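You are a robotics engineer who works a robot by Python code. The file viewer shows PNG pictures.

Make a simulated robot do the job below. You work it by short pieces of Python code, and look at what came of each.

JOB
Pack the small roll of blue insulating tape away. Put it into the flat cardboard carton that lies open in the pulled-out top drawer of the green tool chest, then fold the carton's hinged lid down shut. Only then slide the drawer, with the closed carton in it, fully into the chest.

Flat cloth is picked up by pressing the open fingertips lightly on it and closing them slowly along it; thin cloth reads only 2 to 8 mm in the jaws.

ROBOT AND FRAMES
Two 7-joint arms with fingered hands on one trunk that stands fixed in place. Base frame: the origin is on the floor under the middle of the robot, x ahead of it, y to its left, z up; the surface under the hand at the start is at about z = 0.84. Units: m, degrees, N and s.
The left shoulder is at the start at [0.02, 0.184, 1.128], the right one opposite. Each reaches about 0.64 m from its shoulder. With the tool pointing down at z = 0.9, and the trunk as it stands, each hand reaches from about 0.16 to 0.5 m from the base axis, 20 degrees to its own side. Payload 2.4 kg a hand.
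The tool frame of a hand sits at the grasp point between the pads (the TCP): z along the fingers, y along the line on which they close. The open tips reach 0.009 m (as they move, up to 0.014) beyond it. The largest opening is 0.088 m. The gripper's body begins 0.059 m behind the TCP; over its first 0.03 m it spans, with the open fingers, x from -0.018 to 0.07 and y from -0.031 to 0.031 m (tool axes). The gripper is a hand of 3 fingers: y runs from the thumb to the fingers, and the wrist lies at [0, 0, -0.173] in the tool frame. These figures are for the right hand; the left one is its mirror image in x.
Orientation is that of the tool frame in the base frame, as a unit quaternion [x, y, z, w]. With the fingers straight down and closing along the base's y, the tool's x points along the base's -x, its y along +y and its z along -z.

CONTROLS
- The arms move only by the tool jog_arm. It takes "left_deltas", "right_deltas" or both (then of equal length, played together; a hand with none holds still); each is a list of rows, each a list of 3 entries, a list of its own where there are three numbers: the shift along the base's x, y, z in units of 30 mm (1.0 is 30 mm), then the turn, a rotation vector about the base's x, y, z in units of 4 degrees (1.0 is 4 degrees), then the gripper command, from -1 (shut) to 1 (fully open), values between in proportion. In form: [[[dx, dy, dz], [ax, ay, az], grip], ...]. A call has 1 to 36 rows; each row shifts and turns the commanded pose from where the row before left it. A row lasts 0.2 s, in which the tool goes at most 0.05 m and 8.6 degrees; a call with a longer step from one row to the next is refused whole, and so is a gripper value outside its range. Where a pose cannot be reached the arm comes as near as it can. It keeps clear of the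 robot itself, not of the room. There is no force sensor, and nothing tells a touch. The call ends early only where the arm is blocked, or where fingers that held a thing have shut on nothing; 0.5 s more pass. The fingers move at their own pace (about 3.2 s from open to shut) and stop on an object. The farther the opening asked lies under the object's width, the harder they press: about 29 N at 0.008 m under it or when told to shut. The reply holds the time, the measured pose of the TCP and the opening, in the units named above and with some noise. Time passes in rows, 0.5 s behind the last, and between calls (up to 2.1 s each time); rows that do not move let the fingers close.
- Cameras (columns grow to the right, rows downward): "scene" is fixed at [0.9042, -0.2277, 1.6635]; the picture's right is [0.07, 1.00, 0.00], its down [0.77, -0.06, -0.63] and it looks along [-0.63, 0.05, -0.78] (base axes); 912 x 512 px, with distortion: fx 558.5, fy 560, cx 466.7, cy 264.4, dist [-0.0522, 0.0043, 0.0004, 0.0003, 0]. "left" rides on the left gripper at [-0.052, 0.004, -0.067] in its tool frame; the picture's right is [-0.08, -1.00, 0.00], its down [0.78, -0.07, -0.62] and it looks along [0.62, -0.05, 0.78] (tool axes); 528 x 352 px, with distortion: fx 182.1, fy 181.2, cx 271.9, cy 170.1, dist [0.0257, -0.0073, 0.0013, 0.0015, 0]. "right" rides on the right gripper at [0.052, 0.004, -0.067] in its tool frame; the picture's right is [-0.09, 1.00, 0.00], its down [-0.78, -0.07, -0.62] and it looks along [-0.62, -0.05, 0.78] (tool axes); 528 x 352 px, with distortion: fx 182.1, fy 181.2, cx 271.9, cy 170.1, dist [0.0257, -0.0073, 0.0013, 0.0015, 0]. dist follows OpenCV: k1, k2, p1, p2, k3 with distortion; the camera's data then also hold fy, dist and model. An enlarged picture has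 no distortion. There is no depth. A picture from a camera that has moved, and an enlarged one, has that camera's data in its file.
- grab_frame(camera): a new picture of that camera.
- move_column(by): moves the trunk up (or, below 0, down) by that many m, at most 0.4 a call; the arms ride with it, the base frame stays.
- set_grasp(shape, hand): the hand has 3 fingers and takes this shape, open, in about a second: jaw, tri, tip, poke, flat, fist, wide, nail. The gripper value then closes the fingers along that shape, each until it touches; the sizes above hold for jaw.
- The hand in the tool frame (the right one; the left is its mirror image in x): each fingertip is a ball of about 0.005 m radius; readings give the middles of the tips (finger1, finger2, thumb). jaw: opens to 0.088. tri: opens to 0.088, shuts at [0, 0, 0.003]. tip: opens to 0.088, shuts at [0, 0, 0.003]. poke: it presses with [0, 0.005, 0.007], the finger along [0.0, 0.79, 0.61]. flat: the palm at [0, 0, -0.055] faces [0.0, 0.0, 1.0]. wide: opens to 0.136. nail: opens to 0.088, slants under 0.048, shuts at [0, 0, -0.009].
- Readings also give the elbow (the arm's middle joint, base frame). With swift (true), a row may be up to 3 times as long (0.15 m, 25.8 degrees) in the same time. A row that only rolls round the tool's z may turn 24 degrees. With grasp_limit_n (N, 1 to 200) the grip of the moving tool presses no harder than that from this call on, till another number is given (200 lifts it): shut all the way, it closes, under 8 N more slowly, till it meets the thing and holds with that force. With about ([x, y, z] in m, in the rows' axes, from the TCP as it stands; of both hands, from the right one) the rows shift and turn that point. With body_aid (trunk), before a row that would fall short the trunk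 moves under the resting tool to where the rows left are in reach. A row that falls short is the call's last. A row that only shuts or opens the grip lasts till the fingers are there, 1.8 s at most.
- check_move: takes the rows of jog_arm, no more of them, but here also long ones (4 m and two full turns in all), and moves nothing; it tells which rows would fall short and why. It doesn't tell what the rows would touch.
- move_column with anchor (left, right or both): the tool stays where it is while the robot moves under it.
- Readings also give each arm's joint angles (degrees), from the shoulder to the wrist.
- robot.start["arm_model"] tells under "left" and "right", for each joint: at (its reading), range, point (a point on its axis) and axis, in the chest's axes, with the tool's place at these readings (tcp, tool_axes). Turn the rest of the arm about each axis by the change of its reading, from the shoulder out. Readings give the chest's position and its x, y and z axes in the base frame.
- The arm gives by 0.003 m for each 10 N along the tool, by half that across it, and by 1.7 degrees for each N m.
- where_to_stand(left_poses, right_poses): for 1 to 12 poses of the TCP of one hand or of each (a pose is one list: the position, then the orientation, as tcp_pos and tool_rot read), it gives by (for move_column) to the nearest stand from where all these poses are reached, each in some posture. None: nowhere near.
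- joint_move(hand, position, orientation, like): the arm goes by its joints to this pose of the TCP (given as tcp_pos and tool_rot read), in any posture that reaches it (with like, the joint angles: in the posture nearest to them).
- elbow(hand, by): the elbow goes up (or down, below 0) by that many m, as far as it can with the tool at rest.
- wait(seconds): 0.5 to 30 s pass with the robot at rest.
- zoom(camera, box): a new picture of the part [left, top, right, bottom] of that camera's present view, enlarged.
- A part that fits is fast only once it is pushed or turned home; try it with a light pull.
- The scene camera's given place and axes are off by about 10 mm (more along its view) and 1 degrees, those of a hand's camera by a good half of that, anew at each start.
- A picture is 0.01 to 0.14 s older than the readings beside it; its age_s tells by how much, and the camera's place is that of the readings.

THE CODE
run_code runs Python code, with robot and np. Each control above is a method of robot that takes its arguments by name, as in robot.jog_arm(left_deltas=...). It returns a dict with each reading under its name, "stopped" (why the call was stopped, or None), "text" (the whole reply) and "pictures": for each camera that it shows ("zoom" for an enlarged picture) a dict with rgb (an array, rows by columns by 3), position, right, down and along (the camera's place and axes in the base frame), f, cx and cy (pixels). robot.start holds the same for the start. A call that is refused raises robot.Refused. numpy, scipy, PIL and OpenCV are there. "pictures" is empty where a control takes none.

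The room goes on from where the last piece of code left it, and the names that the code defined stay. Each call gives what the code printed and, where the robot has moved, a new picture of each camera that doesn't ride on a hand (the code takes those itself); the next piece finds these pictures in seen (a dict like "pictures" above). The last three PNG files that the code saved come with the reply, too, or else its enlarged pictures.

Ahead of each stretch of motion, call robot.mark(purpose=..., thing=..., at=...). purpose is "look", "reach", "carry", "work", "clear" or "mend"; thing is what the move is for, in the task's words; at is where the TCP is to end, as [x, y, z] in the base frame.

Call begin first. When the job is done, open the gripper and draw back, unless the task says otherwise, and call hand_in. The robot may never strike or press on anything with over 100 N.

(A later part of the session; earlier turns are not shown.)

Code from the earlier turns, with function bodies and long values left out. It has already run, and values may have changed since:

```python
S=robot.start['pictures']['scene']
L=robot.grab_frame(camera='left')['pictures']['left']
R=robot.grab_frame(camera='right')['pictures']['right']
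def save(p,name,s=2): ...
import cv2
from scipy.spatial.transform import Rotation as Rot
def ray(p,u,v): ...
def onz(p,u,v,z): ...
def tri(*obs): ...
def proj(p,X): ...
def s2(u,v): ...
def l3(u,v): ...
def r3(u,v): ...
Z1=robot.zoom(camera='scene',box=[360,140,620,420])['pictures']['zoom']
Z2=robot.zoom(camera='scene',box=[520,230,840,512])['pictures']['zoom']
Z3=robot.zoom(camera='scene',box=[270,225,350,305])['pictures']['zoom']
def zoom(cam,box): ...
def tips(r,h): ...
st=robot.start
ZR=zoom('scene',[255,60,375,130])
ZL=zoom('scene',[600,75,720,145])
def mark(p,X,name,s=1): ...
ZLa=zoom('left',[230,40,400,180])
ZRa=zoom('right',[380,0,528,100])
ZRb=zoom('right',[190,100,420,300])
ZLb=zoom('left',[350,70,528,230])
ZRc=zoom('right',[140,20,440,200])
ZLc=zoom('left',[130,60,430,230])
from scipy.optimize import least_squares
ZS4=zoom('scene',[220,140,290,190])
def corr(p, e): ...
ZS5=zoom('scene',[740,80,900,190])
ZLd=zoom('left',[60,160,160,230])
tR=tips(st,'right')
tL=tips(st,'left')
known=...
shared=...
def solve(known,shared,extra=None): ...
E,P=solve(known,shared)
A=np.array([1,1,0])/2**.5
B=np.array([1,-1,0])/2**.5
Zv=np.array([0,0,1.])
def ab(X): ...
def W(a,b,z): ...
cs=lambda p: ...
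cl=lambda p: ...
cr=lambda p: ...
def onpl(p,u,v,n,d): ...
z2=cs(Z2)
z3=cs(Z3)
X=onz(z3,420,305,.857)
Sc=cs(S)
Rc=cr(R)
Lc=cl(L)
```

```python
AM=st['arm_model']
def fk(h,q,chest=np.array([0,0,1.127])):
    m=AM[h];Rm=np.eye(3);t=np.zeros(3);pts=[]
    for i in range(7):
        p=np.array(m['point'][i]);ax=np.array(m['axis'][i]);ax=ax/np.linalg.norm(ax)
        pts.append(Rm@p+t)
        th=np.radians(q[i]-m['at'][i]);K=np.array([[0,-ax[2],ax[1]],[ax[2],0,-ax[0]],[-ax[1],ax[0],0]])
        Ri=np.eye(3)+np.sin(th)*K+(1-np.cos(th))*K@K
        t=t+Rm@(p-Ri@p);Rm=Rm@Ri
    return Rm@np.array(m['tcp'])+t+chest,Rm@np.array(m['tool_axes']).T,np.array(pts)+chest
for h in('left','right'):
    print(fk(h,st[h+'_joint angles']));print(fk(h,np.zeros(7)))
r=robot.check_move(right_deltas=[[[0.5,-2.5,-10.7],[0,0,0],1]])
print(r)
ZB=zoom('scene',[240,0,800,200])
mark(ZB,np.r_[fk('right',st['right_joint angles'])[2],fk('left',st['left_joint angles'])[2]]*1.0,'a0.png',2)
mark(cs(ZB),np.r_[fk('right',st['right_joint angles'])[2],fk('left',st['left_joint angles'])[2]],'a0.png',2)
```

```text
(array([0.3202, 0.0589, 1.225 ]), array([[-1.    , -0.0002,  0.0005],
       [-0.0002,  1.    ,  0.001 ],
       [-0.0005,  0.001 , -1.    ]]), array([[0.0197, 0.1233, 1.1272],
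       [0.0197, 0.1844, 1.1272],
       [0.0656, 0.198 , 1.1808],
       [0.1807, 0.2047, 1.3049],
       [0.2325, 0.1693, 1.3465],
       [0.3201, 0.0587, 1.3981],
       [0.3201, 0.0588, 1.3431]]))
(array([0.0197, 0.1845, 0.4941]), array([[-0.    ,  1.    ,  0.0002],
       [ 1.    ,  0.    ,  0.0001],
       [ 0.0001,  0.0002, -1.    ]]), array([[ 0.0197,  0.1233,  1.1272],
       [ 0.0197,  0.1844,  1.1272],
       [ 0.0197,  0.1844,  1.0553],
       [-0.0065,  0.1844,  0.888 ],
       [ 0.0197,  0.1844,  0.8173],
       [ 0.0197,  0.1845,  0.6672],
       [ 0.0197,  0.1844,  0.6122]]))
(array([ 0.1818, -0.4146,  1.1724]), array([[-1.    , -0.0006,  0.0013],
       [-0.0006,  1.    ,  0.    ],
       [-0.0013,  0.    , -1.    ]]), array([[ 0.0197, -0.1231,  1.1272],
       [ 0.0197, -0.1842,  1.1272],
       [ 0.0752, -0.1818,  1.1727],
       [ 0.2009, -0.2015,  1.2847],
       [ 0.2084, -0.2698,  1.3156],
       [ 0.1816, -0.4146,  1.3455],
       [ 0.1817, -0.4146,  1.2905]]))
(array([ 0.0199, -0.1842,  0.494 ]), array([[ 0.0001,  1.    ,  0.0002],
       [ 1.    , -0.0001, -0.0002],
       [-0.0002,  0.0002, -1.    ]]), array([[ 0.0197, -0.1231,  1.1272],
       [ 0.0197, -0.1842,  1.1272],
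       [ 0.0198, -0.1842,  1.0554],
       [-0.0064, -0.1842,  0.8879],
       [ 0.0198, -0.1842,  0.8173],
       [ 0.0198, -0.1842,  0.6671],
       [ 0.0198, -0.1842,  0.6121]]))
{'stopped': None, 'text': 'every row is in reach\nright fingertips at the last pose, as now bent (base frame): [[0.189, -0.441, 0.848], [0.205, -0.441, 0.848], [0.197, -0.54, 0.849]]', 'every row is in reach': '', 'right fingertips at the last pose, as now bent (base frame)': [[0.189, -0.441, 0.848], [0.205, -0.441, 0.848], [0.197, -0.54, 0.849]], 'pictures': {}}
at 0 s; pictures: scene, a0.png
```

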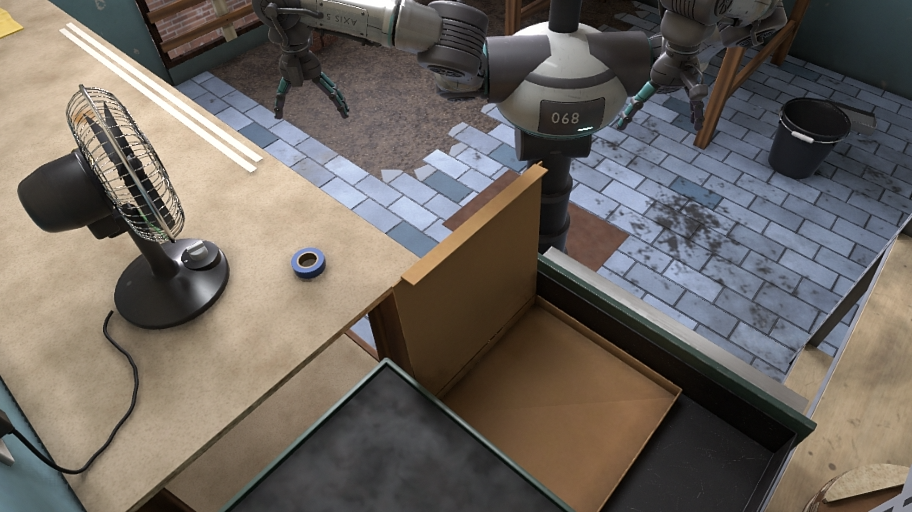

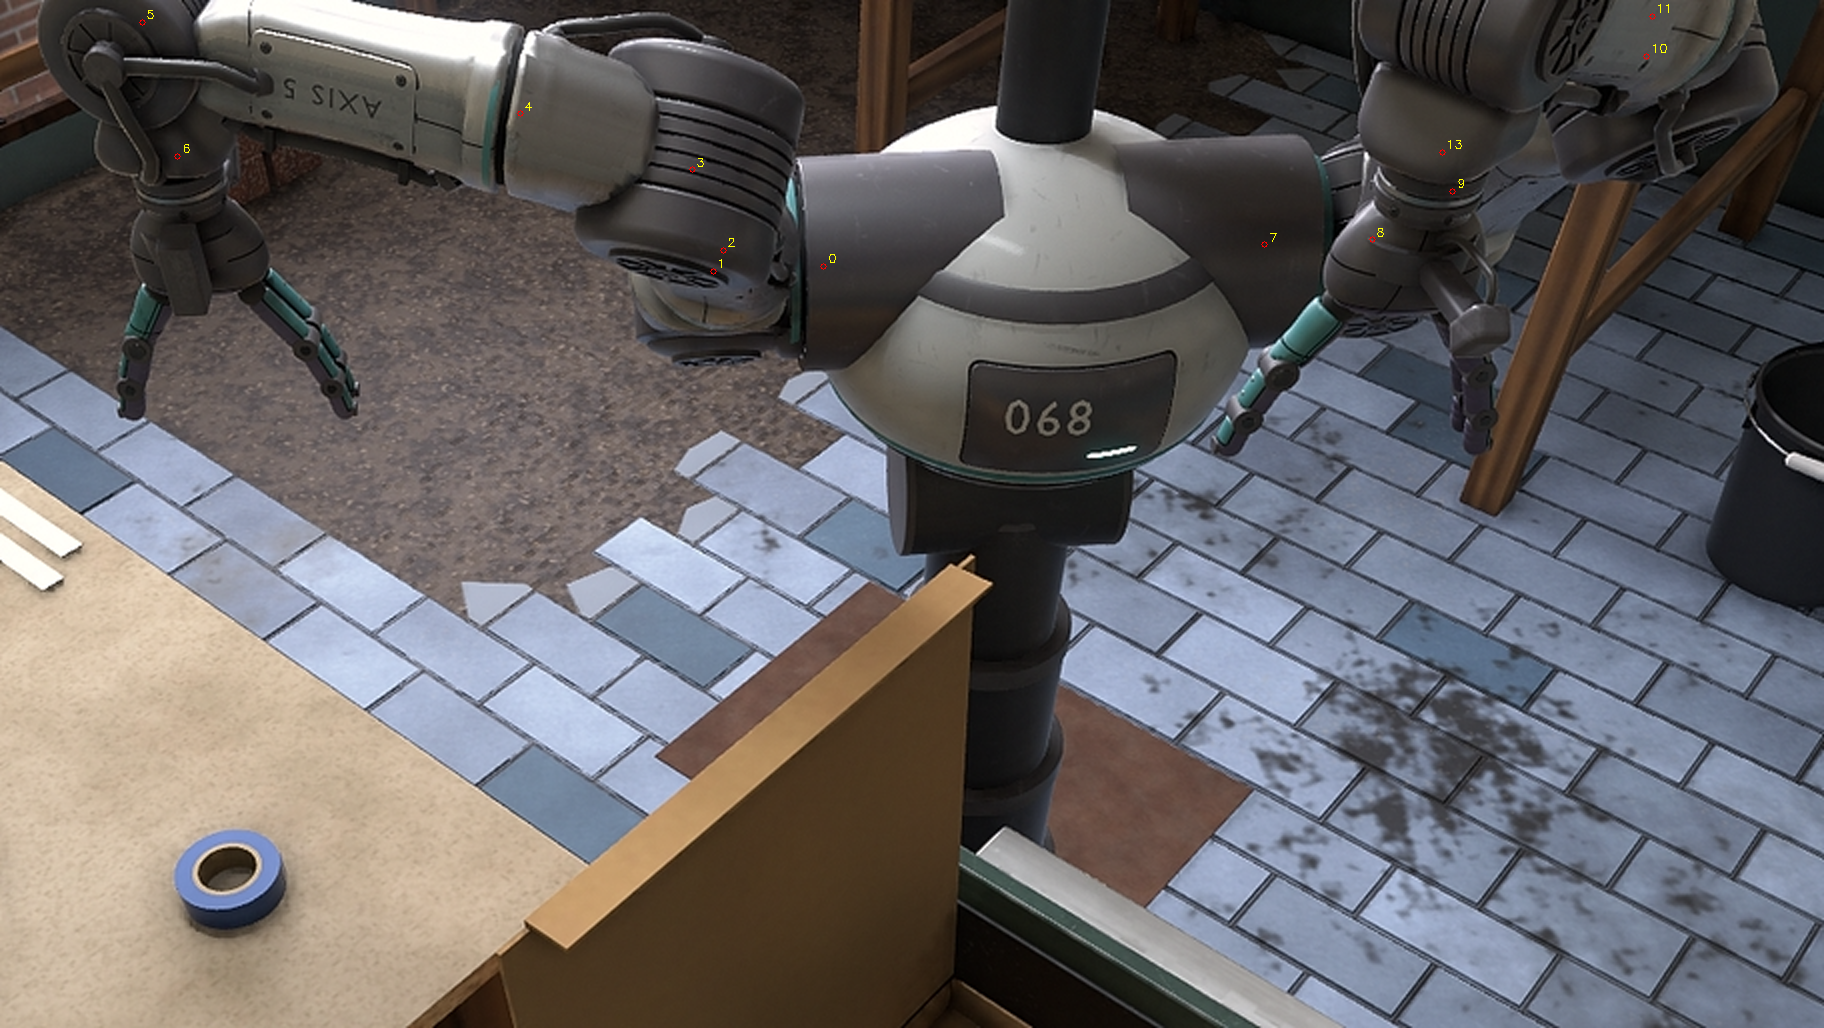

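```python
from scipy.spatial.transform import Slerp, RotationSpline
from scipy.interpolate import CubicSpline, PchipInterpolator
# fan cage: closest approach of silhouettes
for uv in [(118,177),(110,150),(95,232),(60,105),(0,295)]:
    print(uv,[onz(Rc,*uv,z).round(3) for z in (1.0,1.1,1.15)])
for uv in [(82,86),(173,241),(184,212),(150,130),(127,160)]:
    print('S',uv,[onz(Sc,*uv,z).round(3) for z in (1.0,1.1,1.2)])
def ikstep(h,q,p,Rm,chest=np.array([0,0,1.127]),k0=0.0,it=30):
    q=np.array(q,float);rg=np.array(AM[h]['range']);mid=rg.mean(1);hw=(rg[:,1]-rg[:,0])/2
    for i in range(it):
        p0,R0,_=fk(h,q,chest)
        e=np.r_[p-p0,0.2*Rot.from_matrix(Rm@R0.T).as_rotvec()]
        if np.linalg.norm(e)<2e-4 and i>0: break
        J=np.zeros((6,7))
        for j in range(7):
            d=q.copy();d[j]+=0.1;p1,R1,_=fk(h,d,chest);dR=R1@R0.T
            J[:,j]=np.r_[p1-p0,0.1*np.array([dR[2,1]-dR[1,2],dR[0,2]-dR[2,0],dR[1,0]-dR[0,1]])]/np.radians(0.1)
        Jp=J.T@np.linalg.inv(J@J.T+1e-5*np.eye(6))
        dq=Jp@e
        if i==0: dq+=(np.eye(7)-Jp@J)@(-k0*((q-mid)/hw)**3)
        dq*=min(1,0.3/np.abs(dq).max()) if np.abs(dq).max()>0 else 1
        q=np.clip(q+np.degrees(dq),rg[:,0]+1,rg[:,1]-1)
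    return q,np.linalg.norm(e)
def frame(z,y):
    z=np.array(z,float);z/=np.linalg.norm(z);y=np.array(y,float);y-=z*(y@z);y/=np.linalg.norm(y)
    return np.stack([np.cross(y,z),y,z],1)
def Rz(d): return Rot.from_euler('z',d,degrees=True).as_matrix()
def Rv(ax,d): return Rot.from_rotvec(np.array(ax)/np.linalg.norm(ax)*np.radians(d)).as_matrix()
DOWN=frame([0,0,-1],[0,1,0])
def path(wps,n=None,vmax=0.035,wmax=7.0,ease=True):
    ps=np.array([w[0] for w in wps],float);rs=Rot.from_matrix(np.array([w[1] for w in wps]))
    d=[max(np.linalg.norm(ps[i+1]-ps[i])/vmax,np.degrees((rs[i+1]*rs[i].inv()).magnitude())/wmax,1e-3) for i in range(len(ps)-1)]
    t=np.r_[0,np.cumsum(d)]
    if n is None: n=int(np.ceil(t[-1]))+(2 if ease else 0)
    w=np.ones(n)
    if ease and n>=4: w[0]=w[-1]=0.35;w[1]=w[-2]=0.75
    s=np.cumsum(w)/w.sum()*t[-1];s[-1]=t[-1]
    pp=PchipInterpolator(t,ps)(s);rr=Slerp(t,rs)(np.clip(s,0,t[-1])).as_matrix()
    return list(zip(pp,rr))
def sim(h,q,poses,k0=0.1,chest=np.array([0,0,1.127]),show=3):
    for i,(p,Rm) in enumerate(poses):
        q,e=ikstep(h,q,p,Rm,chest,k0)
        if show and (i%show==0 or i==len(poses)-1):
            pts=fk(h,q,chest)[2];print(i,q.round(0),'err %.4f'%e,'tcp',ab(p).round(2),'wr',ab(pts[5]).round(2),'el',ab(pts[3]).round(2))
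    return q
qR=np.array(st['right_joint angles']);qL=np.array(st['left_joint angles'])
pR=np.array(st['right_tcp_pos']);pL=np.array(st['left_tcp_pos'])
G=np.array([0.1987,-0.4908,0.853])
RG=Rz(30)@DOWN
q=sim('right',qR,path([(pR,DOWN),(G+[0,0,.08],RG),(G,RG)]))
H=np.array([0.31,0.0,1.22])
RH=frame([0,1,0],[0,0,1])
q=sim('right',q,path([(G,RG),(G+[0,0,.08],RG),([0.24,-0.33,1.19],Rv([1,0,0],45)@Rz(15)@DOWN),(H,RH)]))
for y in ([1,0,0],[-1,0,0]):
    LH=frame([0,-1,0],y)
    print('left',y)
    q=sim('left',qL,path([(pL,DOWN),(H+[0,.08,0],LH),(H,LH)]))
```

```text
(118, 177) [array([ 0.314, -0.694,  1.   ]), array([ 0.238, -0.573,  1.1  ]), array([ 0.199, -0.513,  1.15 ])]
(110, 150) [array([ 0.262, -0.673,  1.   ]), array([ 0.208, -0.561,  1.1  ]), array([ 0.181, -0.505,  1.15 ])]
(95, 232) [array([ 0.465, -0.847,  1.   ]), array([ 0.324, -0.66 ,  1.1  ]), array([ 0.253, -0.566,  1.15 ])]
(60, 105) [array([ 0.192, -0.692,  1.   ]), array([ 0.168, -0.572,  1.1  ]), array([ 0.156, -0.512,  1.15 ])]
(0, 295) [array([ 0.827, -1.499,  1.   ]), array([ 0.529, -1.031,  1.1  ]), array([ 0.381, -0.797,  1.15 ])]
S (82, 86) [array([-0.225, -1.008,  1.   ]), array([-0.055, -0.89 ,  1.1  ]), array([ 0.114, -0.773,  1.2  ])]
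S (173, 241) [array([ 0.264, -0.671,  1.   ]), array([ 0.36 , -0.605,  1.1  ]), array([ 0.456, -0.538,  1.2  ])]
S (184, 212) [array([ 0.198, -0.67 ,  1.   ]), array([ 0.304, -0.604,  1.1  ]), array([ 0.409, -0.537,  1.2  ])]
S (150, 130) [array([-0.044, -0.8  ,  1.   ]), array([ 0.099, -0.714,  1.1  ]), array([ 0.241, -0.628,  1.2  ])]
S (127, 160) [array([ 0.047, -0.817,  1.   ]), array([ 0.175, -0.729,  1.1  ]), array([ 0.304, -0.64 ,  1.2  ])]
0 [ 129.   -1. -104.   93. -130.  100.  -12.] err 0.0000 tcp [-0.17  0.43  1.16] wr [-0.17  0.43  1.34] el [-0.    0.29  1.28]
3 [ 123.    7.  -93.   95. -122.   86.  -24.] err 0.0000 tcp [-0.19  0.46  1.08] wr [-0.19  0.46  1.25] el [-0.02  0.32  1.26]
6 [ 115.   16.  -79.   94. -113.   72.  -37.] err 0.0000 tcp [-0.2   0.48  0.99] wr [-0.2   0.48  1.16] el [-0.03  0.35  1.22]
9 [ 103.   22.  -65.   91. -104.   60.  -46.] err 0.0000 tcp [-0.21  0.49  0.89] wr [-0.21  0.49  1.06] el [-0.05  0.37  1.17]
11 [  98.   24.  -60.   87. -100.   57.  -47.] err 0.0000 tcp [-0.21  0.49  0.85] wr [-0.21  0.49  1.03] el [-0.05  0.38  1.14]
0 [ 100.   23.  -62.   89. -101.   58.  -47.] err 0.0000 tcp [-0.21  0.49  0.87] wr [-0.21  0.49  1.04] el [-0.05  0.37  1.15]
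3 [ 111.   20.  -76.   89. -113.   73.  -41.] err 0.0000 tcp [-0.2   0.49  0.96] wr [-0.21  0.5   1.13] el [-0.05  0.36  1.2 ]
6 [ 122.   19.  -86.   78. -126.  102.  -28.] err 0.0000 tcp [-0.17  0.47  1.07] wr [-0.21  0.51  1.23] el [-0.06  0.35  1.24]
9 [ 147.   16.  -69.   72. -144.  114.    1.] err 0.0020 tcp [-0.11  0.43  1.16] wr [-0.18  0.5   1.3 ] el [-0.09  0.3   1.31]
12 [ 163.   17.  -47.   80. -147.  114.   29.] err 0.0007 tcp [-0.05  0.39  1.19] wr [-0.14  0.49  1.31] el [-0.12  0.27  1.34]
15 [ 163.    8.  -40.   93. -131.  113.   39.] err 0.0000 tcp [0.03 0.35 1.21] wr [-0.08  0.46  1.29] el [-0.09  0.24  1.35]
18 [ 164.    0.  -25.  106. -111.  107.   47.] err 0.0000 tcp [0.12 0.29 1.22] wr [-0.    0.41  1.26] el [-0.06  0.22  1.35]
21 [161.  -4.  -4. 111. -89.  95.  50.] err 0.0000 tcp [0.21 0.23 1.22] wr [0.09 0.35 1.22] el [-0.03  0.2   1.34]
22 [160.  -4.  -0. 111. -87.  92.  50.] err 0.0000 tcp [0.22 0.22 1.22] wr [0.1  0.34 1.22] el [-0.03  0.21  1.34]
left [1, 0, 0]
0 [139.  13.  77.  63. 134. 108. -39.] err 0.0000 tcp [0.27 0.18 1.23] wr [0.27 0.18 1.4 ] el [ 0.28 -0.02  1.3 ]
3 [139.  27.  83.  82. 130.  94. -43.] err 0.0000 tcp [0.27 0.18 1.22] wr [0.28 0.13 1.39] el [ 0.31 -0.07  1.3 ]
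6 [135.  41.  89.  97. 126.  79. -51.] err 0.0000 tcp [0.27 0.17 1.22] wr [0.29 0.08 1.37] el [ 0.34 -0.12  1.27]
9 [127.  53.  95. 108. 125.  65. -64.] err 0.0000 tcp [0.28 0.17 1.22] wr [0.32 0.04 1.33] el [ 0.36 -0.15  1.23]
12 [115.  61. 102. 113. 131.  52. -86.] err 0.0000 tcp [0.28 0.16 1.22] wr [0.35 0.02 1.3 ] el [ 0.37 -0.17  1.19]
15 [  99.   64.  111.  113.  146.   45. -117.] err 0.0000 tcp [0.28 0.16 1.22] wr [0.37 0.02 1.25] el [ 0.38 -0.17  1.16]
18 [  82.   60.  123.  108.  159.   48. -144.] err 0.0000 tcp [0.27 0.16 1.22] wr [0.4  0.04 1.22] el [ 0.38 -0.16  1.12]
21 [  86.   47.  117.  111.  146.   34. -134.] err 0.0000 tcp [0.22 0.22 1.22] wr [0.34 0.1  1.22] el [ 0.38 -0.1   1.13]
left [-1, 0, 0]
0 [139.  11.  76.  59. 136. 111. -37.] err 0.0001 tcp [0.27 0.18 1.23] wr [0.27 0.18 1.4 ] el [ 0.27 -0.02  1.3 ]
3 [134.  17.  78.  58. 144. 111. -27.] err 0.0000 tcp [0.27 0.18 1.22] wr [0.32 0.17 1.39] el [ 0.3  -0.02  1.29]
6 [129.  25.  81.  61. 153. 106. -14.] err 0.0000 tcp [0.27 0.17 1.22] wr [0.37 0.15 1.37] el [ 0.33 -0.04  1.27]
9 [123.  35.  85.  70. 160.  96.  -2.] err 0.0000 tcp [0.28 0.17 1.22] wr [0.4  0.12 1.33] el [ 0.35 -0.07  1.24]
12 [114.  45.  93.  82. 163.  82.  11.] err 0.0002 tcp [0.28 0.16 1.22] wr [0.42 0.09 1.3 ] el [ 0.37 -0.1   1.21]
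15 [101.  55. 106.  95. 163.  65.  23.] err 0.0002 tcp [0.28 0.16 1.22] wr [0.41 0.06 1.25] el [ 0.38 -0.14  1.16]
18 [ 87.  62. 117. 108. 163.  47.  32.] err 0.0002 tcp [0.27 0.16 1.22] wr [0.4  0.04 1.22] el [ 0.38 -0.16  1.13]
21 [ 91.  48. 111. 111. 153.  32.  40.] err 0.0000 tcp [0.22 0.22 1.22] wr [0.34 0.1  1.22] el [ 0.38 -0.11  1.14]
at 0 s; pictures: none, as the robot has not moved
```

```python
cmd={'right':[np.array([0.1818,-0.4147,1.1725]),DOWN.copy(),1.0],'left':[np.array([0.3203,0.0586,1.2251]),DOWN.copy(),1.0]}
def rows(h,poses,grip=None,start=None):
    p0,R0,g0=start if start is not None else cmd[h];out=[]
    if grip is None: grip=g0
    gs=np.broadcast_to(np.array(grip,float),(len(poses),))
    for (p,Rm),g in zip(poses,gs):
        out.append([((np.array(p)-p0)/0.03).tolist(),(np.degrees(Rot.from_matrix(Rm@R0.T).as_rotvec())/4).tolist(),float(g)]);p0,R0=np.array(p),Rm
    return out
def gv(w): return float(np.clip(2*w/0.088-1,-1,1))
last=st
def show(r):
    print('stopped',r['stopped'],'clock',r.get('clock'),'chest',r.get('chest position'))
    for h in('left','right'):
        if h+'_tcp_pos' not in r: continue
        p=np.array(r[h+'_tcp_pos']);Rm=Rot.from_quat(r[h+'_tool_rot']).as_matrix()
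        print(h,p,'ab',ab(p),'err',(p-cmd[h][0]).round(4),'rot err %.1f'%np.degrees(Rot.from_matrix(Rm@cmd[h][1].T).magnitude()),'w',r[h+'_grip_width'],'q',r[h+'_joint angles'],'elbow ab',ab(r[h+'_elbow']).round(3),'tips',r[h+'_fingertips'])
def go(right=None,left=None,gr=None,gl=None,**kw):
    global last
    a={}
    if right is not None: a['right_deltas']=rows('right',right,gr)
    if left is not None: a['left_deltas']=rows('left',left,gl)
    r=robot.jog_arm(**a,**kw)
    if right is not None: cmd['right']=[np.array(right[-1][0]),right[-1][1],a['right_deltas'][-1][2]]
    if left is not None: cmd['left']=[np.array(left[-1][0]),left[-1][1],a['left_deltas'][-1][2]]
    last=r;show(r)
    if r['stopped']: print(r['text'])
    return r
def chk(right=None,left=None,gr=None,gl=None):
    a={}
    if right is not None: a['right_deltas']=rows('right',right,gr)
    if left is not None: a['left_deltas']=rows('left',left,gl)
    t=robot.check_move(**a)['text'];print(t);return t.startswith('every row is in reach')
def here(h): return (cmd[h][0],cmd[h][1])
def grab(c): return robot.grab_frame(camera=c)['pictures'][c]
RG=Rz(-35)@DOWN
pp=path([here('right'),(G+[0,0,.065],RG)])
if chk(right=pp):
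    robot.mark(purpose='reach',thing='roll of blue insulating tape',at=G.tolist())
    r=go(right=pp)
    print(r['text']);print(r['pictures'].keys())
    R1=grab('right');mark(cr(R1),np.r_[[P['tape']],tips(r,'right')],'r1.png',3)
```

```text
every row is in reach
right fingertips at the last pose, as now bent (base frame): [[0.221, -0.446, 0.914], [0.234, -0.455, 0.914], [0.17, -0.532, 0.915]]
stopped None clock 2.5 chest [-0.0005, 0.0013, 1.127]
left [0.3214 0.0577 1.2254] ab [0.2681 0.1865 1.2254] err [ 0.0011 -0.0009  0.0003] rot err 0.0 w 0.088 q [139.4, 10.8, 75.4, 60.7, 134.8, 110.0, -38.4] elbow ab [ 0.274 -0.015  1.304] tips [[-0.0085, 0.0489, 0.0034], [0.0085, 0.049, 0.0028], [0.0004, -0.0496, 0.0032]]
right [ 0.2002 -0.492   0.9177] ab [-0.2063  0.4895  0.9177] err [ 0.0015 -0.0012 -0.0003] rot err 0.3 w 0.088 q [98.2, 18.0, -75.6, 91.8, -97.6, 73.3, 17.5] elbow ab [-0.031  0.366  1.152] tips [[0.0084, 0.0488, 0.0043], [-0.0088, 0.0492, 0.0033], [0.0001, -0.0498, 0.0027]]
clock: 2.5
left_tcp_pos: [0.3214, 0.0577, 1.2254]
left_tool_rot: [0.0, 1.0, 0.0, 0.0]
left_grip_width: 0.088
left_shape: jaw
left_fingertips: [[-0.0085, 0.0489, 0.0034], [0.0085, 0.049, 0.0028], [0.0004, -0.0496, 0.0032]]
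left_joint angles: [139.4, 10.8, 75.4, 60.7, 134.8, 110.0, -38.4]
left_elbow: [0.1828, 0.2045, 1.3045]
right_tcp_pos: [0.2002, -0.492, 0.9177]
right_tool_rot: [0.302, 0.953, 0.002, 0.0]
right_grip_width: 0.088
right_shape: jaw
right_fingertips: [[0.0084, 0.0488, 0.0043], [-0.0088, 0.0492, 0.0033], [0.0001, -0.0498, 0.0027]]
right_joint angles: [98.2, 18.0, -75.6, 91.8, -97.6, 73.3, 17.5]
right_elbow: [0.2363, -0.2806, 1.1522]
right joints allow a turn about the tool's z of: [150.0, -220.0]
trunk travel left (down, up): [-0.341, 0.489]
chest position: [-0.0005, 0.0013, 1.127]
chest axes: [[1.0, 0.0, -0.0002], [0.0, 1.0, 0.0001], [0.0002, -0.0001, 1.0]]
dict_keys([])
at 3 s; pictures: scene, r1.png
```

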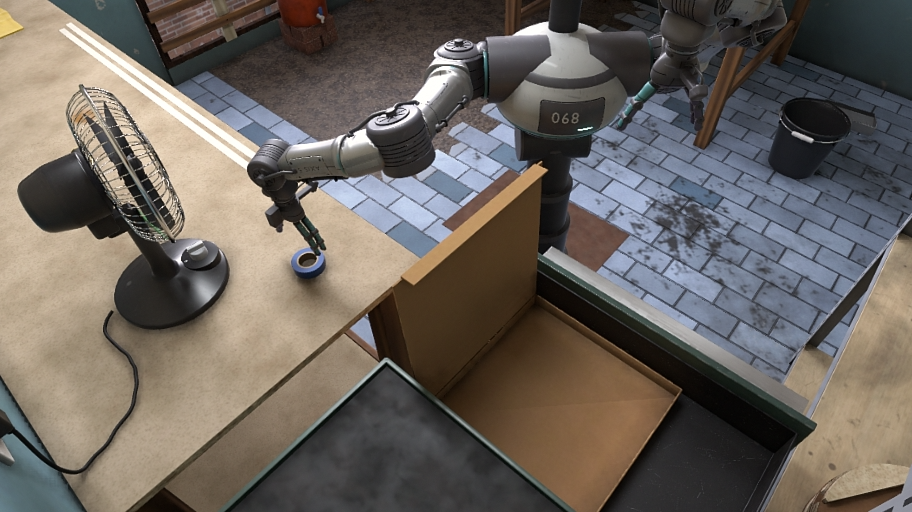

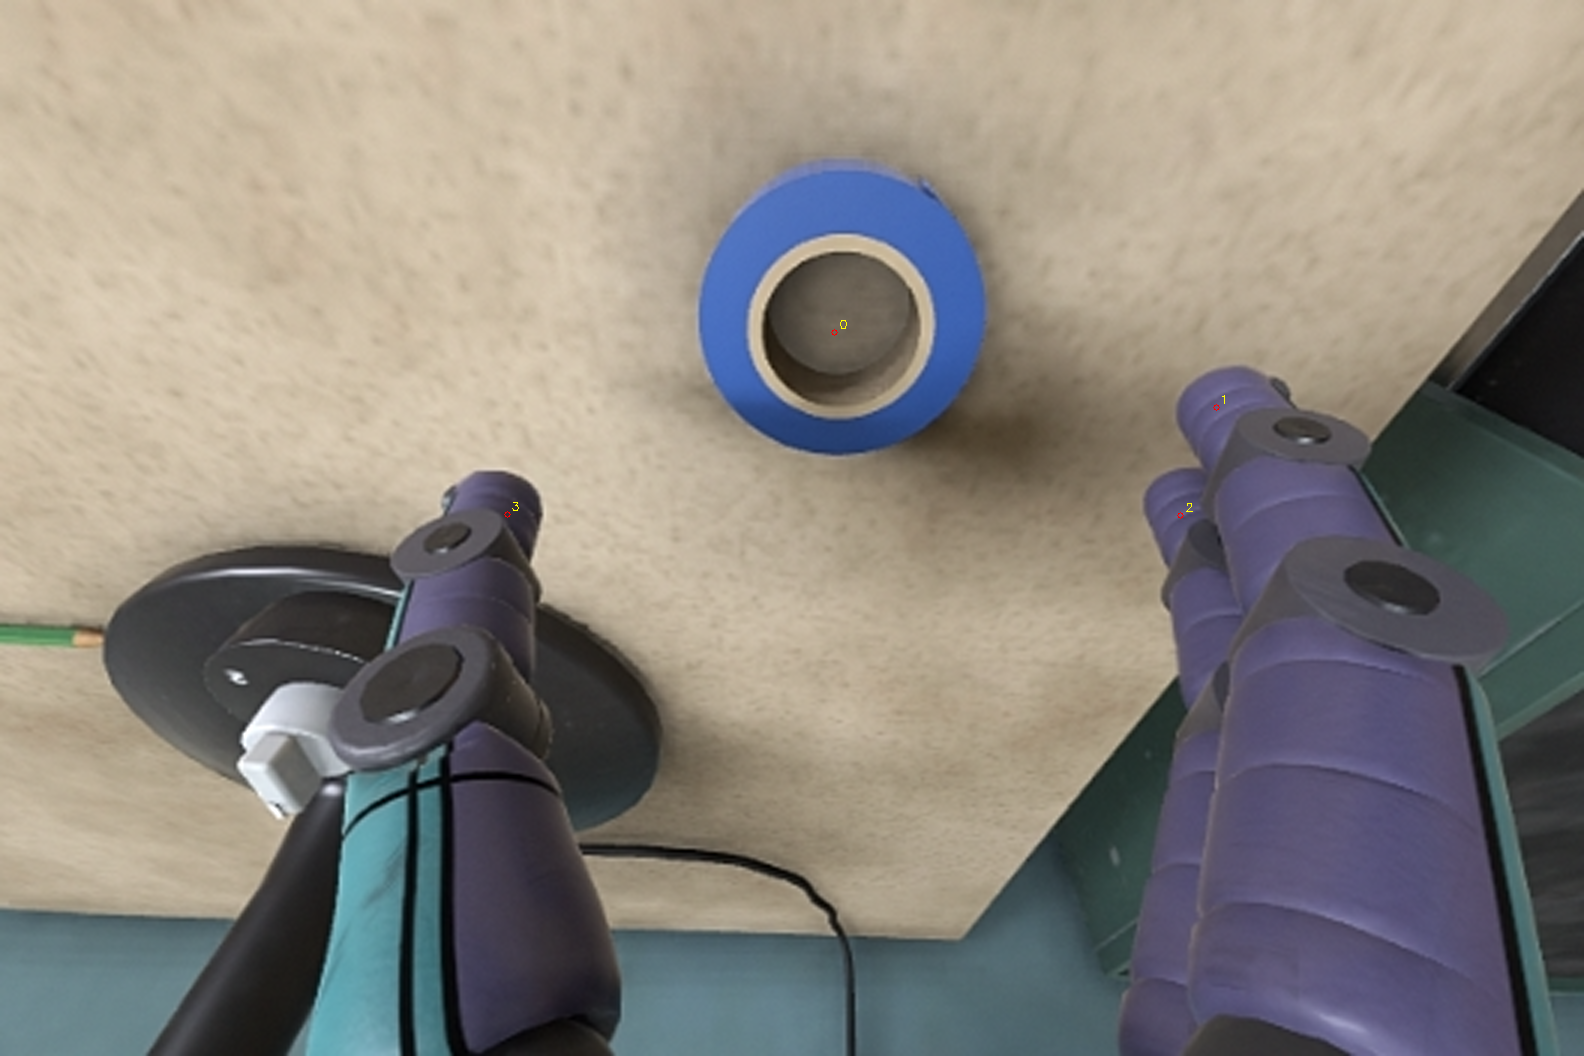

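```python
c=cr(R1)
def circ(pts):
    pts=np.array(pts);M=np.c_[2*pts[:,:2],np.ones(len(pts))];s=np.linalg.lstsq(M,(pts[:,:2]**2).sum(1),rcond=None)[0]
    return s[:2],np.sqrt(s[2]+s[:2]@s[:2])
def hole(p):
    im=np.asarray(p['rgb']).astype(float);im=cv2.resize(im,None,fx=3,fy=3,interpolation=cv2.INTER_CUBIC)
    m=((im[...,2]>im[...,0]*1.7)&(im[...,2]>im[...,1]*1.35)&(im[...,2]>50)).astype('uint8')
    cs_,hi=cv2.findContours(m,cv2.RETR_CCOMP,cv2.CHAIN_APPROX_NONE)
    cs_=sorted(cs_,key=cv2.contourArea)[::-1][:2]
    return [(k[::5,0]+.5)/3-.5 for k in cs_]
o,i=hole(R1)
for z in (.853,.857,.861):
    print(z,circ([onz(c,*uv,z) for uv in o]),circ([onz(c,*uv,z) for uv in i]))
o3,i3=hole(Z3)
for z in (.853,.857,.861): print(z,circ([onz(z3,*uv,z) for uv in i3]))
```

```text
0.853 (array([ 0.2013, -0.4909]), np.float64(0.03252759410088364)) (array([ 0.2015, -0.4913]), np.float64(0.022097631518017576))
0.857 (array([ 0.2001, -0.4901]), np.float64(0.031488411865083034)) (array([ 0.2003, -0.4905]), np.float64(0.02139166273177872))
0.861 (array([ 0.1989, -0.4892]), np.float64(0.030449229629277857)) (array([ 0.1991, -0.4896]), np.float64(0.02068569394554128))
0.853 (array([ 0.218 , -0.4866]), np.float64(0.015892791663176958))
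0.857 (array([ 0.2214, -0.4853]), np.float64(0.01581427134743524))
0.861 (array([ 0.2248, -0.484 ]), np.float64(0.015735751031720473))
at 3 s; pictures: none, as the robot has not moved
```

```python
G=np.array([0.1987,-0.4895,0.8535])
robot.mark(purpose='reach',thing='roll of blue insulating tape',at=G.tolist())
pp=path([here('right'),(G,RG)],n=5)
r=go(right=pp,gr=[gv(w) for w in (.084,.080,.078,.078,.078)])
r=go(right=[here('right')],gr=-1,grasp_limit_n=12)
R2=grab('right');mark(cr(R2),np.r_[[P['tape']],tips(r,'right')],'r1.png',2)
z=zoom('scene',[260,200,360,290]);mark(cs(z),tips(r,'right'),'a.png')
```

```text
stopped None clock 3.9 chest [-0.0005, 0.0012, 1.127]
left [0.3214 0.0576 1.2254] ab [0.268  0.1865 1.2254] err [ 0.0011 -0.001   0.0003] rot err 0.0 w 0.088 q [139.4, 10.8, 75.4, 60.7, 134.8, 110.0, -38.4] elbow ab [ 0.274 -0.015  1.304] tips [[-0.0085, 0.0489, 0.0034], [0.0085, 0.049, 0.0028], [0.0004, -0.0496, 0.0032]]
right [ 0.2    -0.489   0.8536] ab [-0.2044  0.4872  0.8536] err [0.0013 0.0005 0.0001] rot err 0.3 w 0.0748 q [89.9, 20.2, -66.1, 87.7, -90.9, 66.3, 17.3] elbow ab [-0.037  0.374  1.115] tips [[0.0077, 0.0427, 0.0045], [-0.0072, 0.0426, 0.0036], [0.0004, -0.0424, 0.0033]]
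stopped None clock 5.8 chest [-0.0005, 0.0012, 1.127]
left [0.3214 0.0576 1.2253] ab [0.268  0.1865 1.2253] err [ 0.0011 -0.001   0.0002] rot err 0.0 w 0.088 q [139.4, 10.8, 75.4, 60.7, 134.8, 110.0, -38.4] elbow ab [ 0.274 -0.015  1.304] tips [[-0.0085, 0.0489, 0.0034], [0.0085, 0.049, 0.0028], [0.0004, -0.0496, 0.0032]]
right [ 0.2001 -0.4889  0.8538] ab [-0.2042  0.4872  0.8538] err [0.0014 0.0006 0.0003] rot err 0.3 w 0.0524 q [90.0, 20.2, -66.1, 87.8, -91.0, 66.4, 17.3] elbow ab [-0.037  0.374  1.115] tips [[0.0076, 0.0312, 0.0028], [-0.0068, 0.0316, 0.003], [0.0, -0.0343, 0.0036]]
at 6 s; pictures: scene, r1.png, a.png
```

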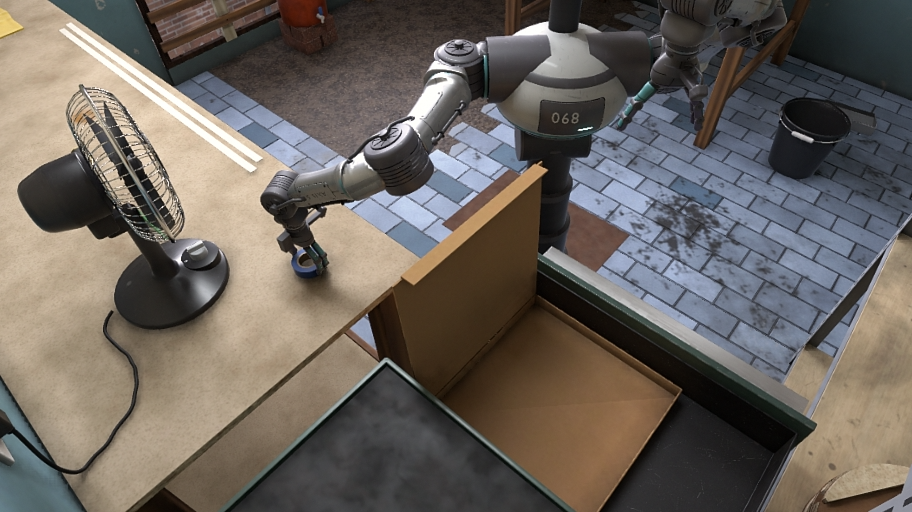

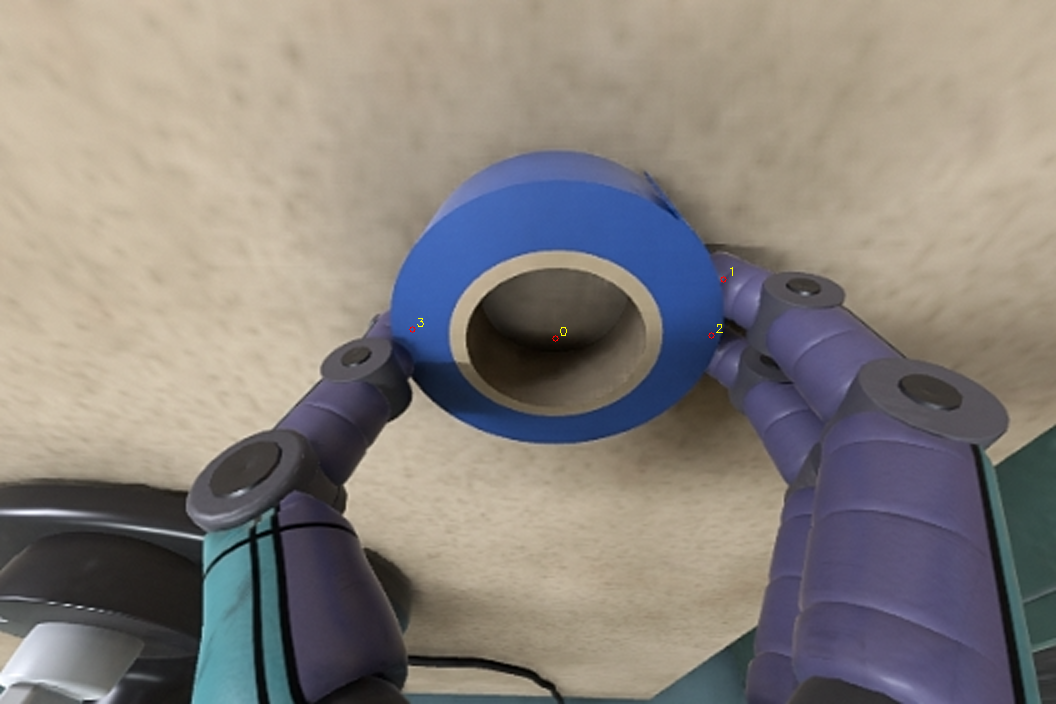

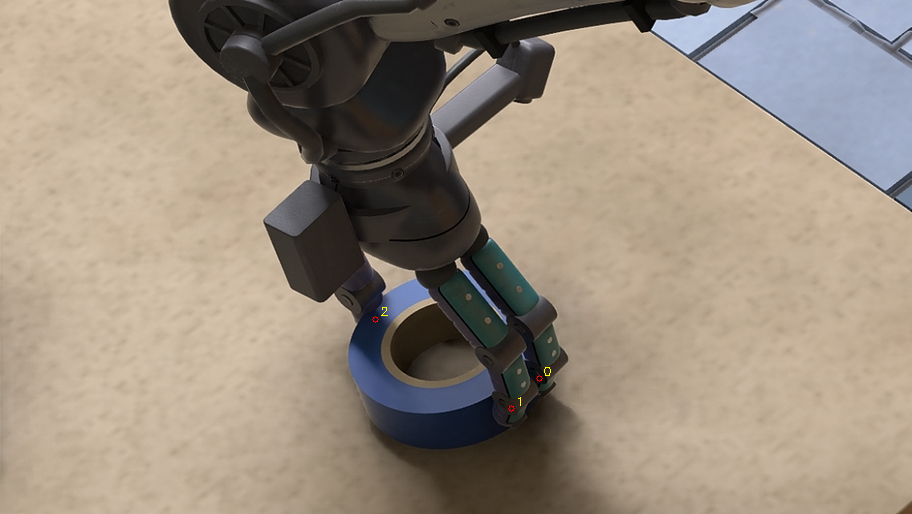

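```python
o2,i2=hole(R2);c2=cr(R2)
for z in (.853,.857,.861,.865): print(z,circ([onz(c,*uv,z) for uv in i]),circ([onz(c2,*uv,z) for uv in i2]), np.linalg.norm(onz(c2,195.5,155,z)-onz(c2,362,158,z)))
G0=np.array([0.1987,-0.4908,0.853])
for k0 in (0,0.03,0.1):
    q=sim('right',qR,path([(pR,DOWN),(G0+[0,0,.065],RG)]),k0=k0,show=0);print(k0,q.round(1))
def lidclear(h,q,chest=np.array([0,0,1.127]),ang=94.4):
    p,Rm,pts=fk(h,q,chest)
    sp=[]
    for (u,v,r0,r1) in [(pts[1],pts[3],.05,.045),(pts[3],pts[5],.045,.04),(pts[5],p-0.06*Rm[:,2],.04,.035)]:
        sp+=[(u+(v-u)*t,r0+(r1-r0)*t) for t in np.linspace(0,1,8)]
    sx=1 if h=='right' else -1
    sp+=[(pts[3],.065),(pts[5],.05),(p+Rm@[sx*.06,0,-.075],.02)]
    d=np.array([np.cos(np.radians(ang)),0,np.sin(np.radians(ang))]);o=np.array([.127,0,.738]);best=[]
    for X,r in sp+[(p,.04)]:
        X=ab(X);s=np.clip((X-o)@d,0,.345);Y=o+s*d;Y[1]=np.clip(X[1],.192,.528)
        best.append(np.linalg.norm(X-Y)-r)
    return round(min(best[:-1]),3),round(best[-1],3)
def sim(h,q,poses,k0=0.0,chest=np.array([0,0,1.127]),show=3,ang=None):
    for i,(p,Rm) in enumerate(poses):
        q,e=ikstep(h,q,p,Rm,chest,k0)
        if show and (i%show==0 or i==len(poses)-1):
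            pts=fk(h,q,chest)[2];print(i,q.round(0),'e%.3f'%e,'tcp',ab(p).round(2),'wr',ab(pts[5]).round(2),'el',ab(pts[3]).round(2),lidclear(h,q,chest,94.4 if ang is None else ang[i]))
    return q
H=np.array([0.33,0.0,1.22])
RH=frame([0,1,0],[0,0,1])
R_a=Rv(RG[:,0],-1)@RG
print(R_a[:,2])
tilt=lambda d:Rv(-RG[:,0],d)@RG
wr=[here('right'),(G+[0,0,.06],RG),([0.285,-0.42,1.12],tilt(45)),([0.34,-0.27,1.22],tilt(78)),(H,RH)]
pr=path(wr)
qRH=sim('right',last['right_joint angles'],pr,show=2)
chk(right=pr)
```

```text
0.853 (array([ 0.2015, -0.4913]), np.float64(0.022097631518017576)) (array([ 0.2032, -0.4946]), np.float64(0.023552474752466693)) 0.06814508184570117
0.857 (array([ 0.2003, -0.4905]), np.float64(0.02139166273177872)) (array([ 0.2006, -0.4925]), np.float64(0.022033713860854027)) 0.06375080539065298
0.861 (array([ 0.1991, -0.4896]), np.float64(0.02068569394554128)) (array([ 0.198 , -0.4904]), np.float64(0.02051495296923898)) 0.059356528935604905
0.865 (array([ 0.1978, -0.4887]), np.float64(0.019979725159298457)) (array([ 0.1954, -0.4883]), np.float64(0.018996192077628295)) 0.05496225248055678
0 [ 97.4  17.4 -76.2  92.3 -96.7  73.8  17.1]
0.03 [ 98.1  17.6 -75.7  92.3 -97.4  73.1  17.2]
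0.1 [ 99.5  17.9 -74.7  92.3 -98.8  71.7  17.4]
[ 0.01    0.0143 -0.9998]
0 [ 92.  20. -68.  89. -92.  67.  17.] e0.000 tcp [-0.21  0.49  0.87] wr [-0.21  0.49  1.04] el [-0.04  0.37  1.12] (np.float64(0.077), np.float64(0.282))
2 [100.  19. -76.  92. -98.  75.  17.] e0.000 tcp [-0.21  0.49  0.92] wr [-0.21  0.49  1.1 ] el [-0.03  0.37  1.16] (np.float64(0.09), np.float64(0.277))
4 [ 111.   22.  -82.   85. -106.   91.   20.] e0.000 tcp [-0.19  0.49  0.99] wr [-0.23  0.5   1.16] el [-0.06  0.37  1.2 ] (np.float64(0.132), np.float64(0.253))
6 [ 120.   23.  -84.   77. -108.  104.   29.] e0.000 tcp [-0.15  0.5   1.05] wr [-0.23  0.51  1.2 ] el [-0.07  0.36  1.23] (np.float64(0.163), np.float64(0.211))
8 [ 128.   23.  -82.   72. -106.  114.   40.] e0.000 tcp [-0.11  0.5   1.11] wr [-0.22  0.52  1.24] el [-0.08  0.35  1.25] (np.float64(0.173), np.float64(0.169))
10 [ 139.   21.  -72.   73. -107.  114.   51.] e0.000 tcp [-0.06  0.49  1.15] wr [-0.2   0.52  1.26] el [-0.09  0.32  1.28] (np.float64(0.175), np.float64(0.139))
12 [ 146.   13.  -66.   81. -100.  114.   58.] e0.000 tcp [-0.01  0.47  1.2 ] wr [-0.16  0.5   1.27] el [-0.07  0.3   1.31] (np.float64(0.175), np.float64(0.118))
14 [150.   4. -59.  97. -91. 112.  57.] e0.000 tcp [0.05 0.43 1.22] wr [-0.12  0.46  1.26] el [-0.05  0.26  1.33] (np.float64(0.153), np.float64(0.108))
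16 [151.  -3. -51. 103. -89. 114.  55.] e0.000 tcp [0.09 0.39 1.22] wr [-0.07  0.44  1.25] el [-0.03  0.24  1.33] (np.float64(0.127), np.float64(0.098))
18 [152.  -9. -41. 107. -85. 114.  54.] e0.000 tcp [0.14 0.34 1.22] wr [-0.02  0.42  1.24] el [-0.01  0.22  1.33] (np.float64(0.111), np.float64(0.102))
20 [153. -16. -30. 108. -79. 114.  54.] e0.000 tcp [0.18 0.29 1.22] wr [0.04 0.39 1.23] el [0.01 0.2  1.33] (np.float64(0.107), np.float64(0.121))
22 [153. -22. -20. 105. -72. 112.  56.] e0.000 tcp [0.22 0.24 1.22] wr [0.1  0.36 1.22] el [0.03 0.17 1.32] (np.float64(0.09), np.float64(0.146))
23 [153. -22. -17. 104. -72. 111.  56.] e0.000 tcp [0.23 0.23 1.22] wr [0.11 0.36 1.22] el [0.03 0.17 1.32] (np.float64(0.088), np.float64(0.152))
every row is in reach
right fingertips at the last pose, as now bent (base frame): [[0.322, 0.003, 1.251], [0.338, 0.003, 1.251], [0.33, 0.003, 1.186]]
at 6 s; pictures: scene
```

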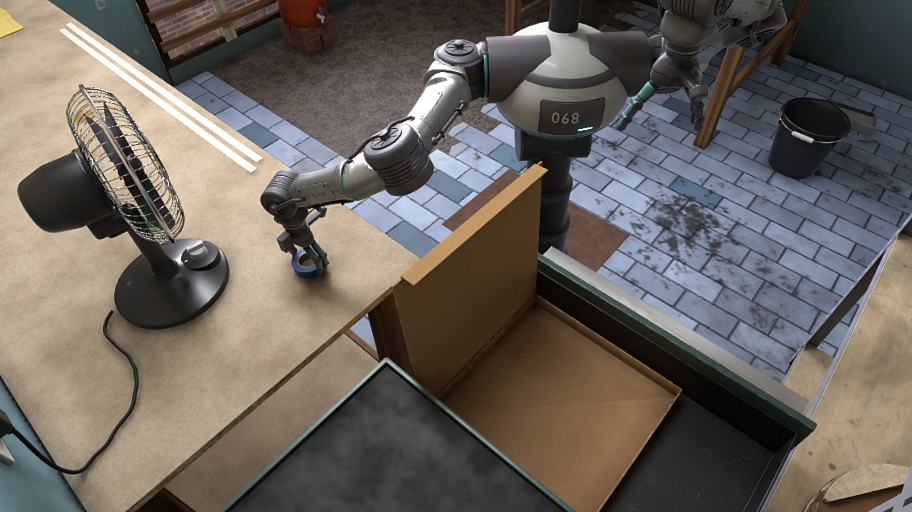

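```python
def evalp(h,q,poses,k0=0.03,chest=np.array([0,0,1.127]),ang=None):
    rg=np.array(AM[h]['range']);mm=999;em=0;cl_=9;tr=0;mx=0
    q=np.array(q,float)
    for i,(p,Rm) in enumerate(poses):
        q1,e=ikstep(h,q,p,Rm,chest,k0);tr+=np.abs(q1-q).sum();mx=max(mx,np.abs(q1-q).max());q=q1;em=max(em,e)
        if i>2: mm=min(mm,(q-rg[:,0]).min(),(rg[:,1]-q).min())
        cl_=min(cl_,lidclear(h,q,chest,94.4 if ang is None else ang[i])[0])
    return q,'q %s margin %.0f err %.3f clear %.3f travel %.0f step %.0f'%(q.round(0),mm,em,cl_,tr,mx)
for az,el,H in [(60,0,[.30,-.03,1.2]),(45,0,[.29,-.02,1.2]),(60,-15,[.30,-.02,1.18]),(70,-20,[.31,-.02,1.17]),(50,-15,[.29,0,1.18])]:
    H=np.array(H);n=np.array([np.cos(np.radians(az))*np.cos(np.radians(el)),np.sin(np.radians(az))*np.cos(np.radians(el)),np.sin(np.radians(el))])
    RH=frame(n,[0,0,1])
    Rm1=Rv([0,-1,0],40)@RG
    Rm2=Slerp([0,1],Rot.from_matrix([Rm1,RH]))(0.5).as_matrix()
    pr=path([here('right'),(G+[0,0,.06],RG),([0.29,-0.39,1.11],Rm1),([0.33,-0.25,1.20],Rm2),(H,RH)])
    print(az,el,H);print(' R',evalp('right',last['right_joint angles'],pr)[1])
    for s in (1,-1):
        LH=frame(-n,s*RH[:,0])
        print(' L',s,evalp('left',qL,path([here('left'),(H+.07*n,LH),(H,LH)]))[1])
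```

```text
60 0 [ 0.3  -0.03  1.2 ]
 R q [169. -22. -10. 140. -58.  94.  43.] margin 1 err 0.030 clear 0.061 travel 446 step 12
 L 1 q [ 84.  26. 118.  83. 161.  69.  26.] margin 1 err 0.031 clear 0.153 travel 382 step 9
 L -1 q [  81.   25.  122.   83.  156.   70. -151.] margin 4 err 0.000 clear 0.155 travel 466 step 8
45 0 [ 0.29 -0.02  1.2 ]
 R q [169.  29.  30. 143. -18.  46. -17.] margin 1 err 0.074 clear 0.040 travel 666 step 37
 L 1 q [ 84.  17. 121.  70. 162.  88.  25.] margin 1 err 0.119 clear 0.155 travel 434 step 21
 L -1 q [  82.   17.  124.   70.  160.   89. -154.] margin 3 err 0.000 clear 0.156 travel 508 step 12
60 -15 [ 0.3  -0.02  1.18]
 R q [169. -22.  -6. 138. -69.  78.  52.] margin 1 err 0.071 clear 0.038 travel 468 step 14
 L 1 q [ 66.  24. 129.  87. 160.  66.  22.] margin 1 err 0.001 clear 0.134 travel 351 step 7
 L -1 q [  65.   24.  130.   87.  159.   66. -158.] margin 1 err 0.000 clear 0.139 travel 566 step 10
70 -20 [ 0.31 -0.02  1.17]
 R q [169. -22. -11. 126. -80.  84.  53.] margin 1 err 0.013 clear 0.077 travel 450 step 13
 L 1 q [ 59.  27. 132.  95. 159.  54.  17.] margin 1 err 0.000 clear 0.130 travel 365 step 7
 L -1 q [  58.   27.  133.   95.  158.   55. -162.] margin 1 err 0.000 clear 0.135 travel 623 step 12
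50 -15 [0.29 0.   1.18]
 R q [169.  26.  34. 143. -18.  24. -12.] margin 1 err 0.142 clear 0.001 travel 720 step 35
 L 1 q [ 66.  22. 132.  82. 162.  79.  25.] margin 1 err 0.046 clear 0.143 travel 382 step 9
 L -1 q [  65.   21.  133.   82.  161.   80. -155.] margin 1 err 0.000 clear 0.147 travel 568 step 9
at 6 s; pictures: none, as the robot has not moved
```

```python
def plan(az,el,H,roll=0):
    H=np.array(H);n=np.array([np.cos(np.radians(az))*np.cos(np.radians(el)),np.sin(np.radians(az))*np.cos(np.radians(el)),np.sin(np.radians(el))])
    RH=Rv(n,roll)@frame(n,[0,0,1])
    sl=Slerp([0,1],Rot.from_matrix([RG,RH]))
    w=[here('right'),(G+[0,0,.06],RG),([0.28,-0.41,1.10],sl(.35).as_matrix()),([0.34,-0.27,1.19],sl(.65).as_matrix()),(H,RH)]
    return H,n,RH,w
for az,el,H in [(90,0,[.36,-.03,1.2]),(80,0,[.38,-.03,1.2]),(80,-10,[.38,-.03,1.19]),(85,-10,[.36,-.05,1.19]),(75,-10,[.38,-.05,1.19]),(90,-15,[.36,-.05,1.19])]:
    H,n,RH,w=plan(az,el,H)
    print(az,el,H);print(' R',evalp('right',last['right_joint angles'],path(w))[1])
    for s in (1,-1):
        LH=frame(-n,s*RH[:,0])
        print(' L',s,evalp('left',qL,path([here('left'),(H+.07*n,LH),(H,LH)]))[1])
```

```text
90 0 [ 0.36 -0.03  1.2 ]
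 R q [147.  -2.  -6.  95. -89.  97.  52.] margin 1 err 0.001 clear 0.068 travel 456 step 10
 L 1 q [ 91.  37. 106.  95. 158.  35.  29.] margin 1 err 0.000 clear 0.175 travel 375 step 7
 L -1 q [  83.   35.  117.   95.  143.   39. -141.] margin 14 err 0.000 clear 0.176 travel 471 step 10
80 0 [ 0.38 -0.03  1.2 ]
 R q [148. -11. -14.  99. -75.  98.  53.] margin 1 err 0.000 clear 0.068 travel 429 step 8
 L 1 q [125. -22. 105.   3. 163. 114. -26.] margin 1 err 0.323 clear 0.103 travel 359 step 27
 L -1 q [  83.   25.  121.   74.  149.   60. -151.] margin 11 err 0.000 clear 0.194 travel 439 step 9
80 -10 [ 0.38 -0.03  1.19]
 R q [148. -17. -20.  97. -78.  98.  57.] margin 1 err 0.000 clear 0.077 travel 418 step 8
 L 1 q [ 77.  26. 120.  76. 160.  54.  18.] margin 1 err 0.065 clear 0.182 travel 473 step 16
 L -1 q [  74.   23.  127.   76.  152.   56. -157.] margin 8 err 0.000 clear 0.183 travel 513 step 10
85 -10 [ 0.36 -0.05  1.19]
 R q [150. -11. -19.  98. -87. 100.  54.] margin 1 err 0.000 clear 0.077 travel 425 step 8
 L 1 q [ 77.  29. 117.  90. 159.  39.  20.] margin 1 err 0.000 clear 0.151 travel 386 step 8
 L -1 q [  71.   26.  126.   90.  146.   41. -152.] margin 11 err 0.000 clear 0.156 travel 537 step 11
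75 -10 [ 0.38 -0.05  1.19]
 R q [149. -19. -26. 102. -74. 100.  57.] margin 1 err 0.000 clear 0.077 travel 407 step 7
 L 1 q [ 79.  19. 120.  68. 160.  61.  17.] margin 1 err 0.069 clear 0.171 travel 448 step 16
 L -1 q [  76.   16.  127.   68.  152.   63. -159.] margin 8 err 0.000 clear 0.173 travel 509 step 9
90 -15 [ 0.36 -0.05  1.19]
 R q [149.  -9. -18.  92. -94. 100.  57.] margin 1 err 0.001 clear 0.077 travel 421 step 9
 L 1 q [ 72.  30. 120.  96. 158.  30.  17.] margin 1 err 0.000 clear 0.142 travel 399 step 8
 L -1 q [  66.   26.  129.   96.  143.   33. -152.] margin 11 err 0.000 clear 0.150 travel 596 step 13
at 6 s; pictures: none, as the robot has not moved
```

```python
H=np.array([.35,-.02,1.21]);n=np.array([0,1.,0])
for roll in (-25,0,25):
    RH=Rv(n,roll)@frame(n,[0,0,1]);LH=frame(-n,-RH[:,0])
    Rm1=Rv([0,-1,0],35)@RG
    Rm2=Slerp([0,1],Rot.from_matrix([Rm1,RH]))(0.45).as_matrix()
    wr=[here('right'),(G+[0,0,.06],RG),([0.31,-0.42,1.10],Rm1),([0.39,-0.26,1.19],Rm2),(H,RH)]
    print(roll,' R',evalp('right',last['right_joint angles'],path(wr))[1])
    q,t=evalp('left',qL,path([here('left'),([.34,.08,1.22],Slerp([0,1],Rot.from_matrix([DOWN,LH]))(0.6).as_matrix()),(H+.07*n,LH),(H,LH)]));print(' L',t)
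    for yaw in (-45,-80):
        PL=W(.30,.28,.722);RP=Rz(yaw)@DOWN
        ch=np.array([0,0,1.127-.1])
        q2,t=evalp('left',q,path([(H,LH),(H+.05*n,LH),(W(.30,.25,1.0),RP),(PL+[0,0,.1],RP)]));print('   place',yaw,t)
```

```text
-25  R q [146. -20. -22.  98. -72. 114.  31.] margin 1 err 0.000 clear 0.077 travel 356 step 7
 L q [  84.   38.  118.   98.  144.   39. -163.] margin 3 err 0.000 clear 0.182 travel 530 step 11
   place -45 q [ 82.  -4.  62.  44. 104.  65. -88.] margin 19 err 0.000 clear 0.142 travel 473 step 9
   place -80 q [  80.   -3.   67.   44.   99.   67. -123.] margin 18 err 0.000 clear 0.130 travel 414 step 8
0  R q [147. -20. -22.  98. -72. 114.  56.] margin 1 err 0.000 clear 0.077 travel 381 step 7
 L q [  86.   38.  115.   98.  147.   38. -141.] margin 9 err 0.000 clear 0.182 travel 465 step 10
   place -45 q [ 82.  -4.  63.  44. 104.  65. -88.] margin 19 err 0.000 clear 0.142 travel 431 step 8
   place -80 q [  80.   -3.   68.   44.   99.   68. -123.] margin 20 err 0.000 clear 0.130 travel 387 step 8
25  R q [147. -19. -22.  98. -72. 113.  81.] margin 1 err 0.000 clear 0.077 travel 418 step 9
 L q [  89.   39.  111.   98.  152.   37. -119.] margin 6 err 0.000 clear 0.182 travel 408 step 9
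   place -45 q [ 82.  -4.  63.  44. 103.  66. -88.] margin 16 err 0.000 clear 0.142 travel 400 step 8
   place -80 q [  80.   -3.   68.   44.   98.   68. -122.] margin 15 err 0.000 clear 0.130 travel 362 step 8
at 6 s; pictures: none, as the robot has not moved
```

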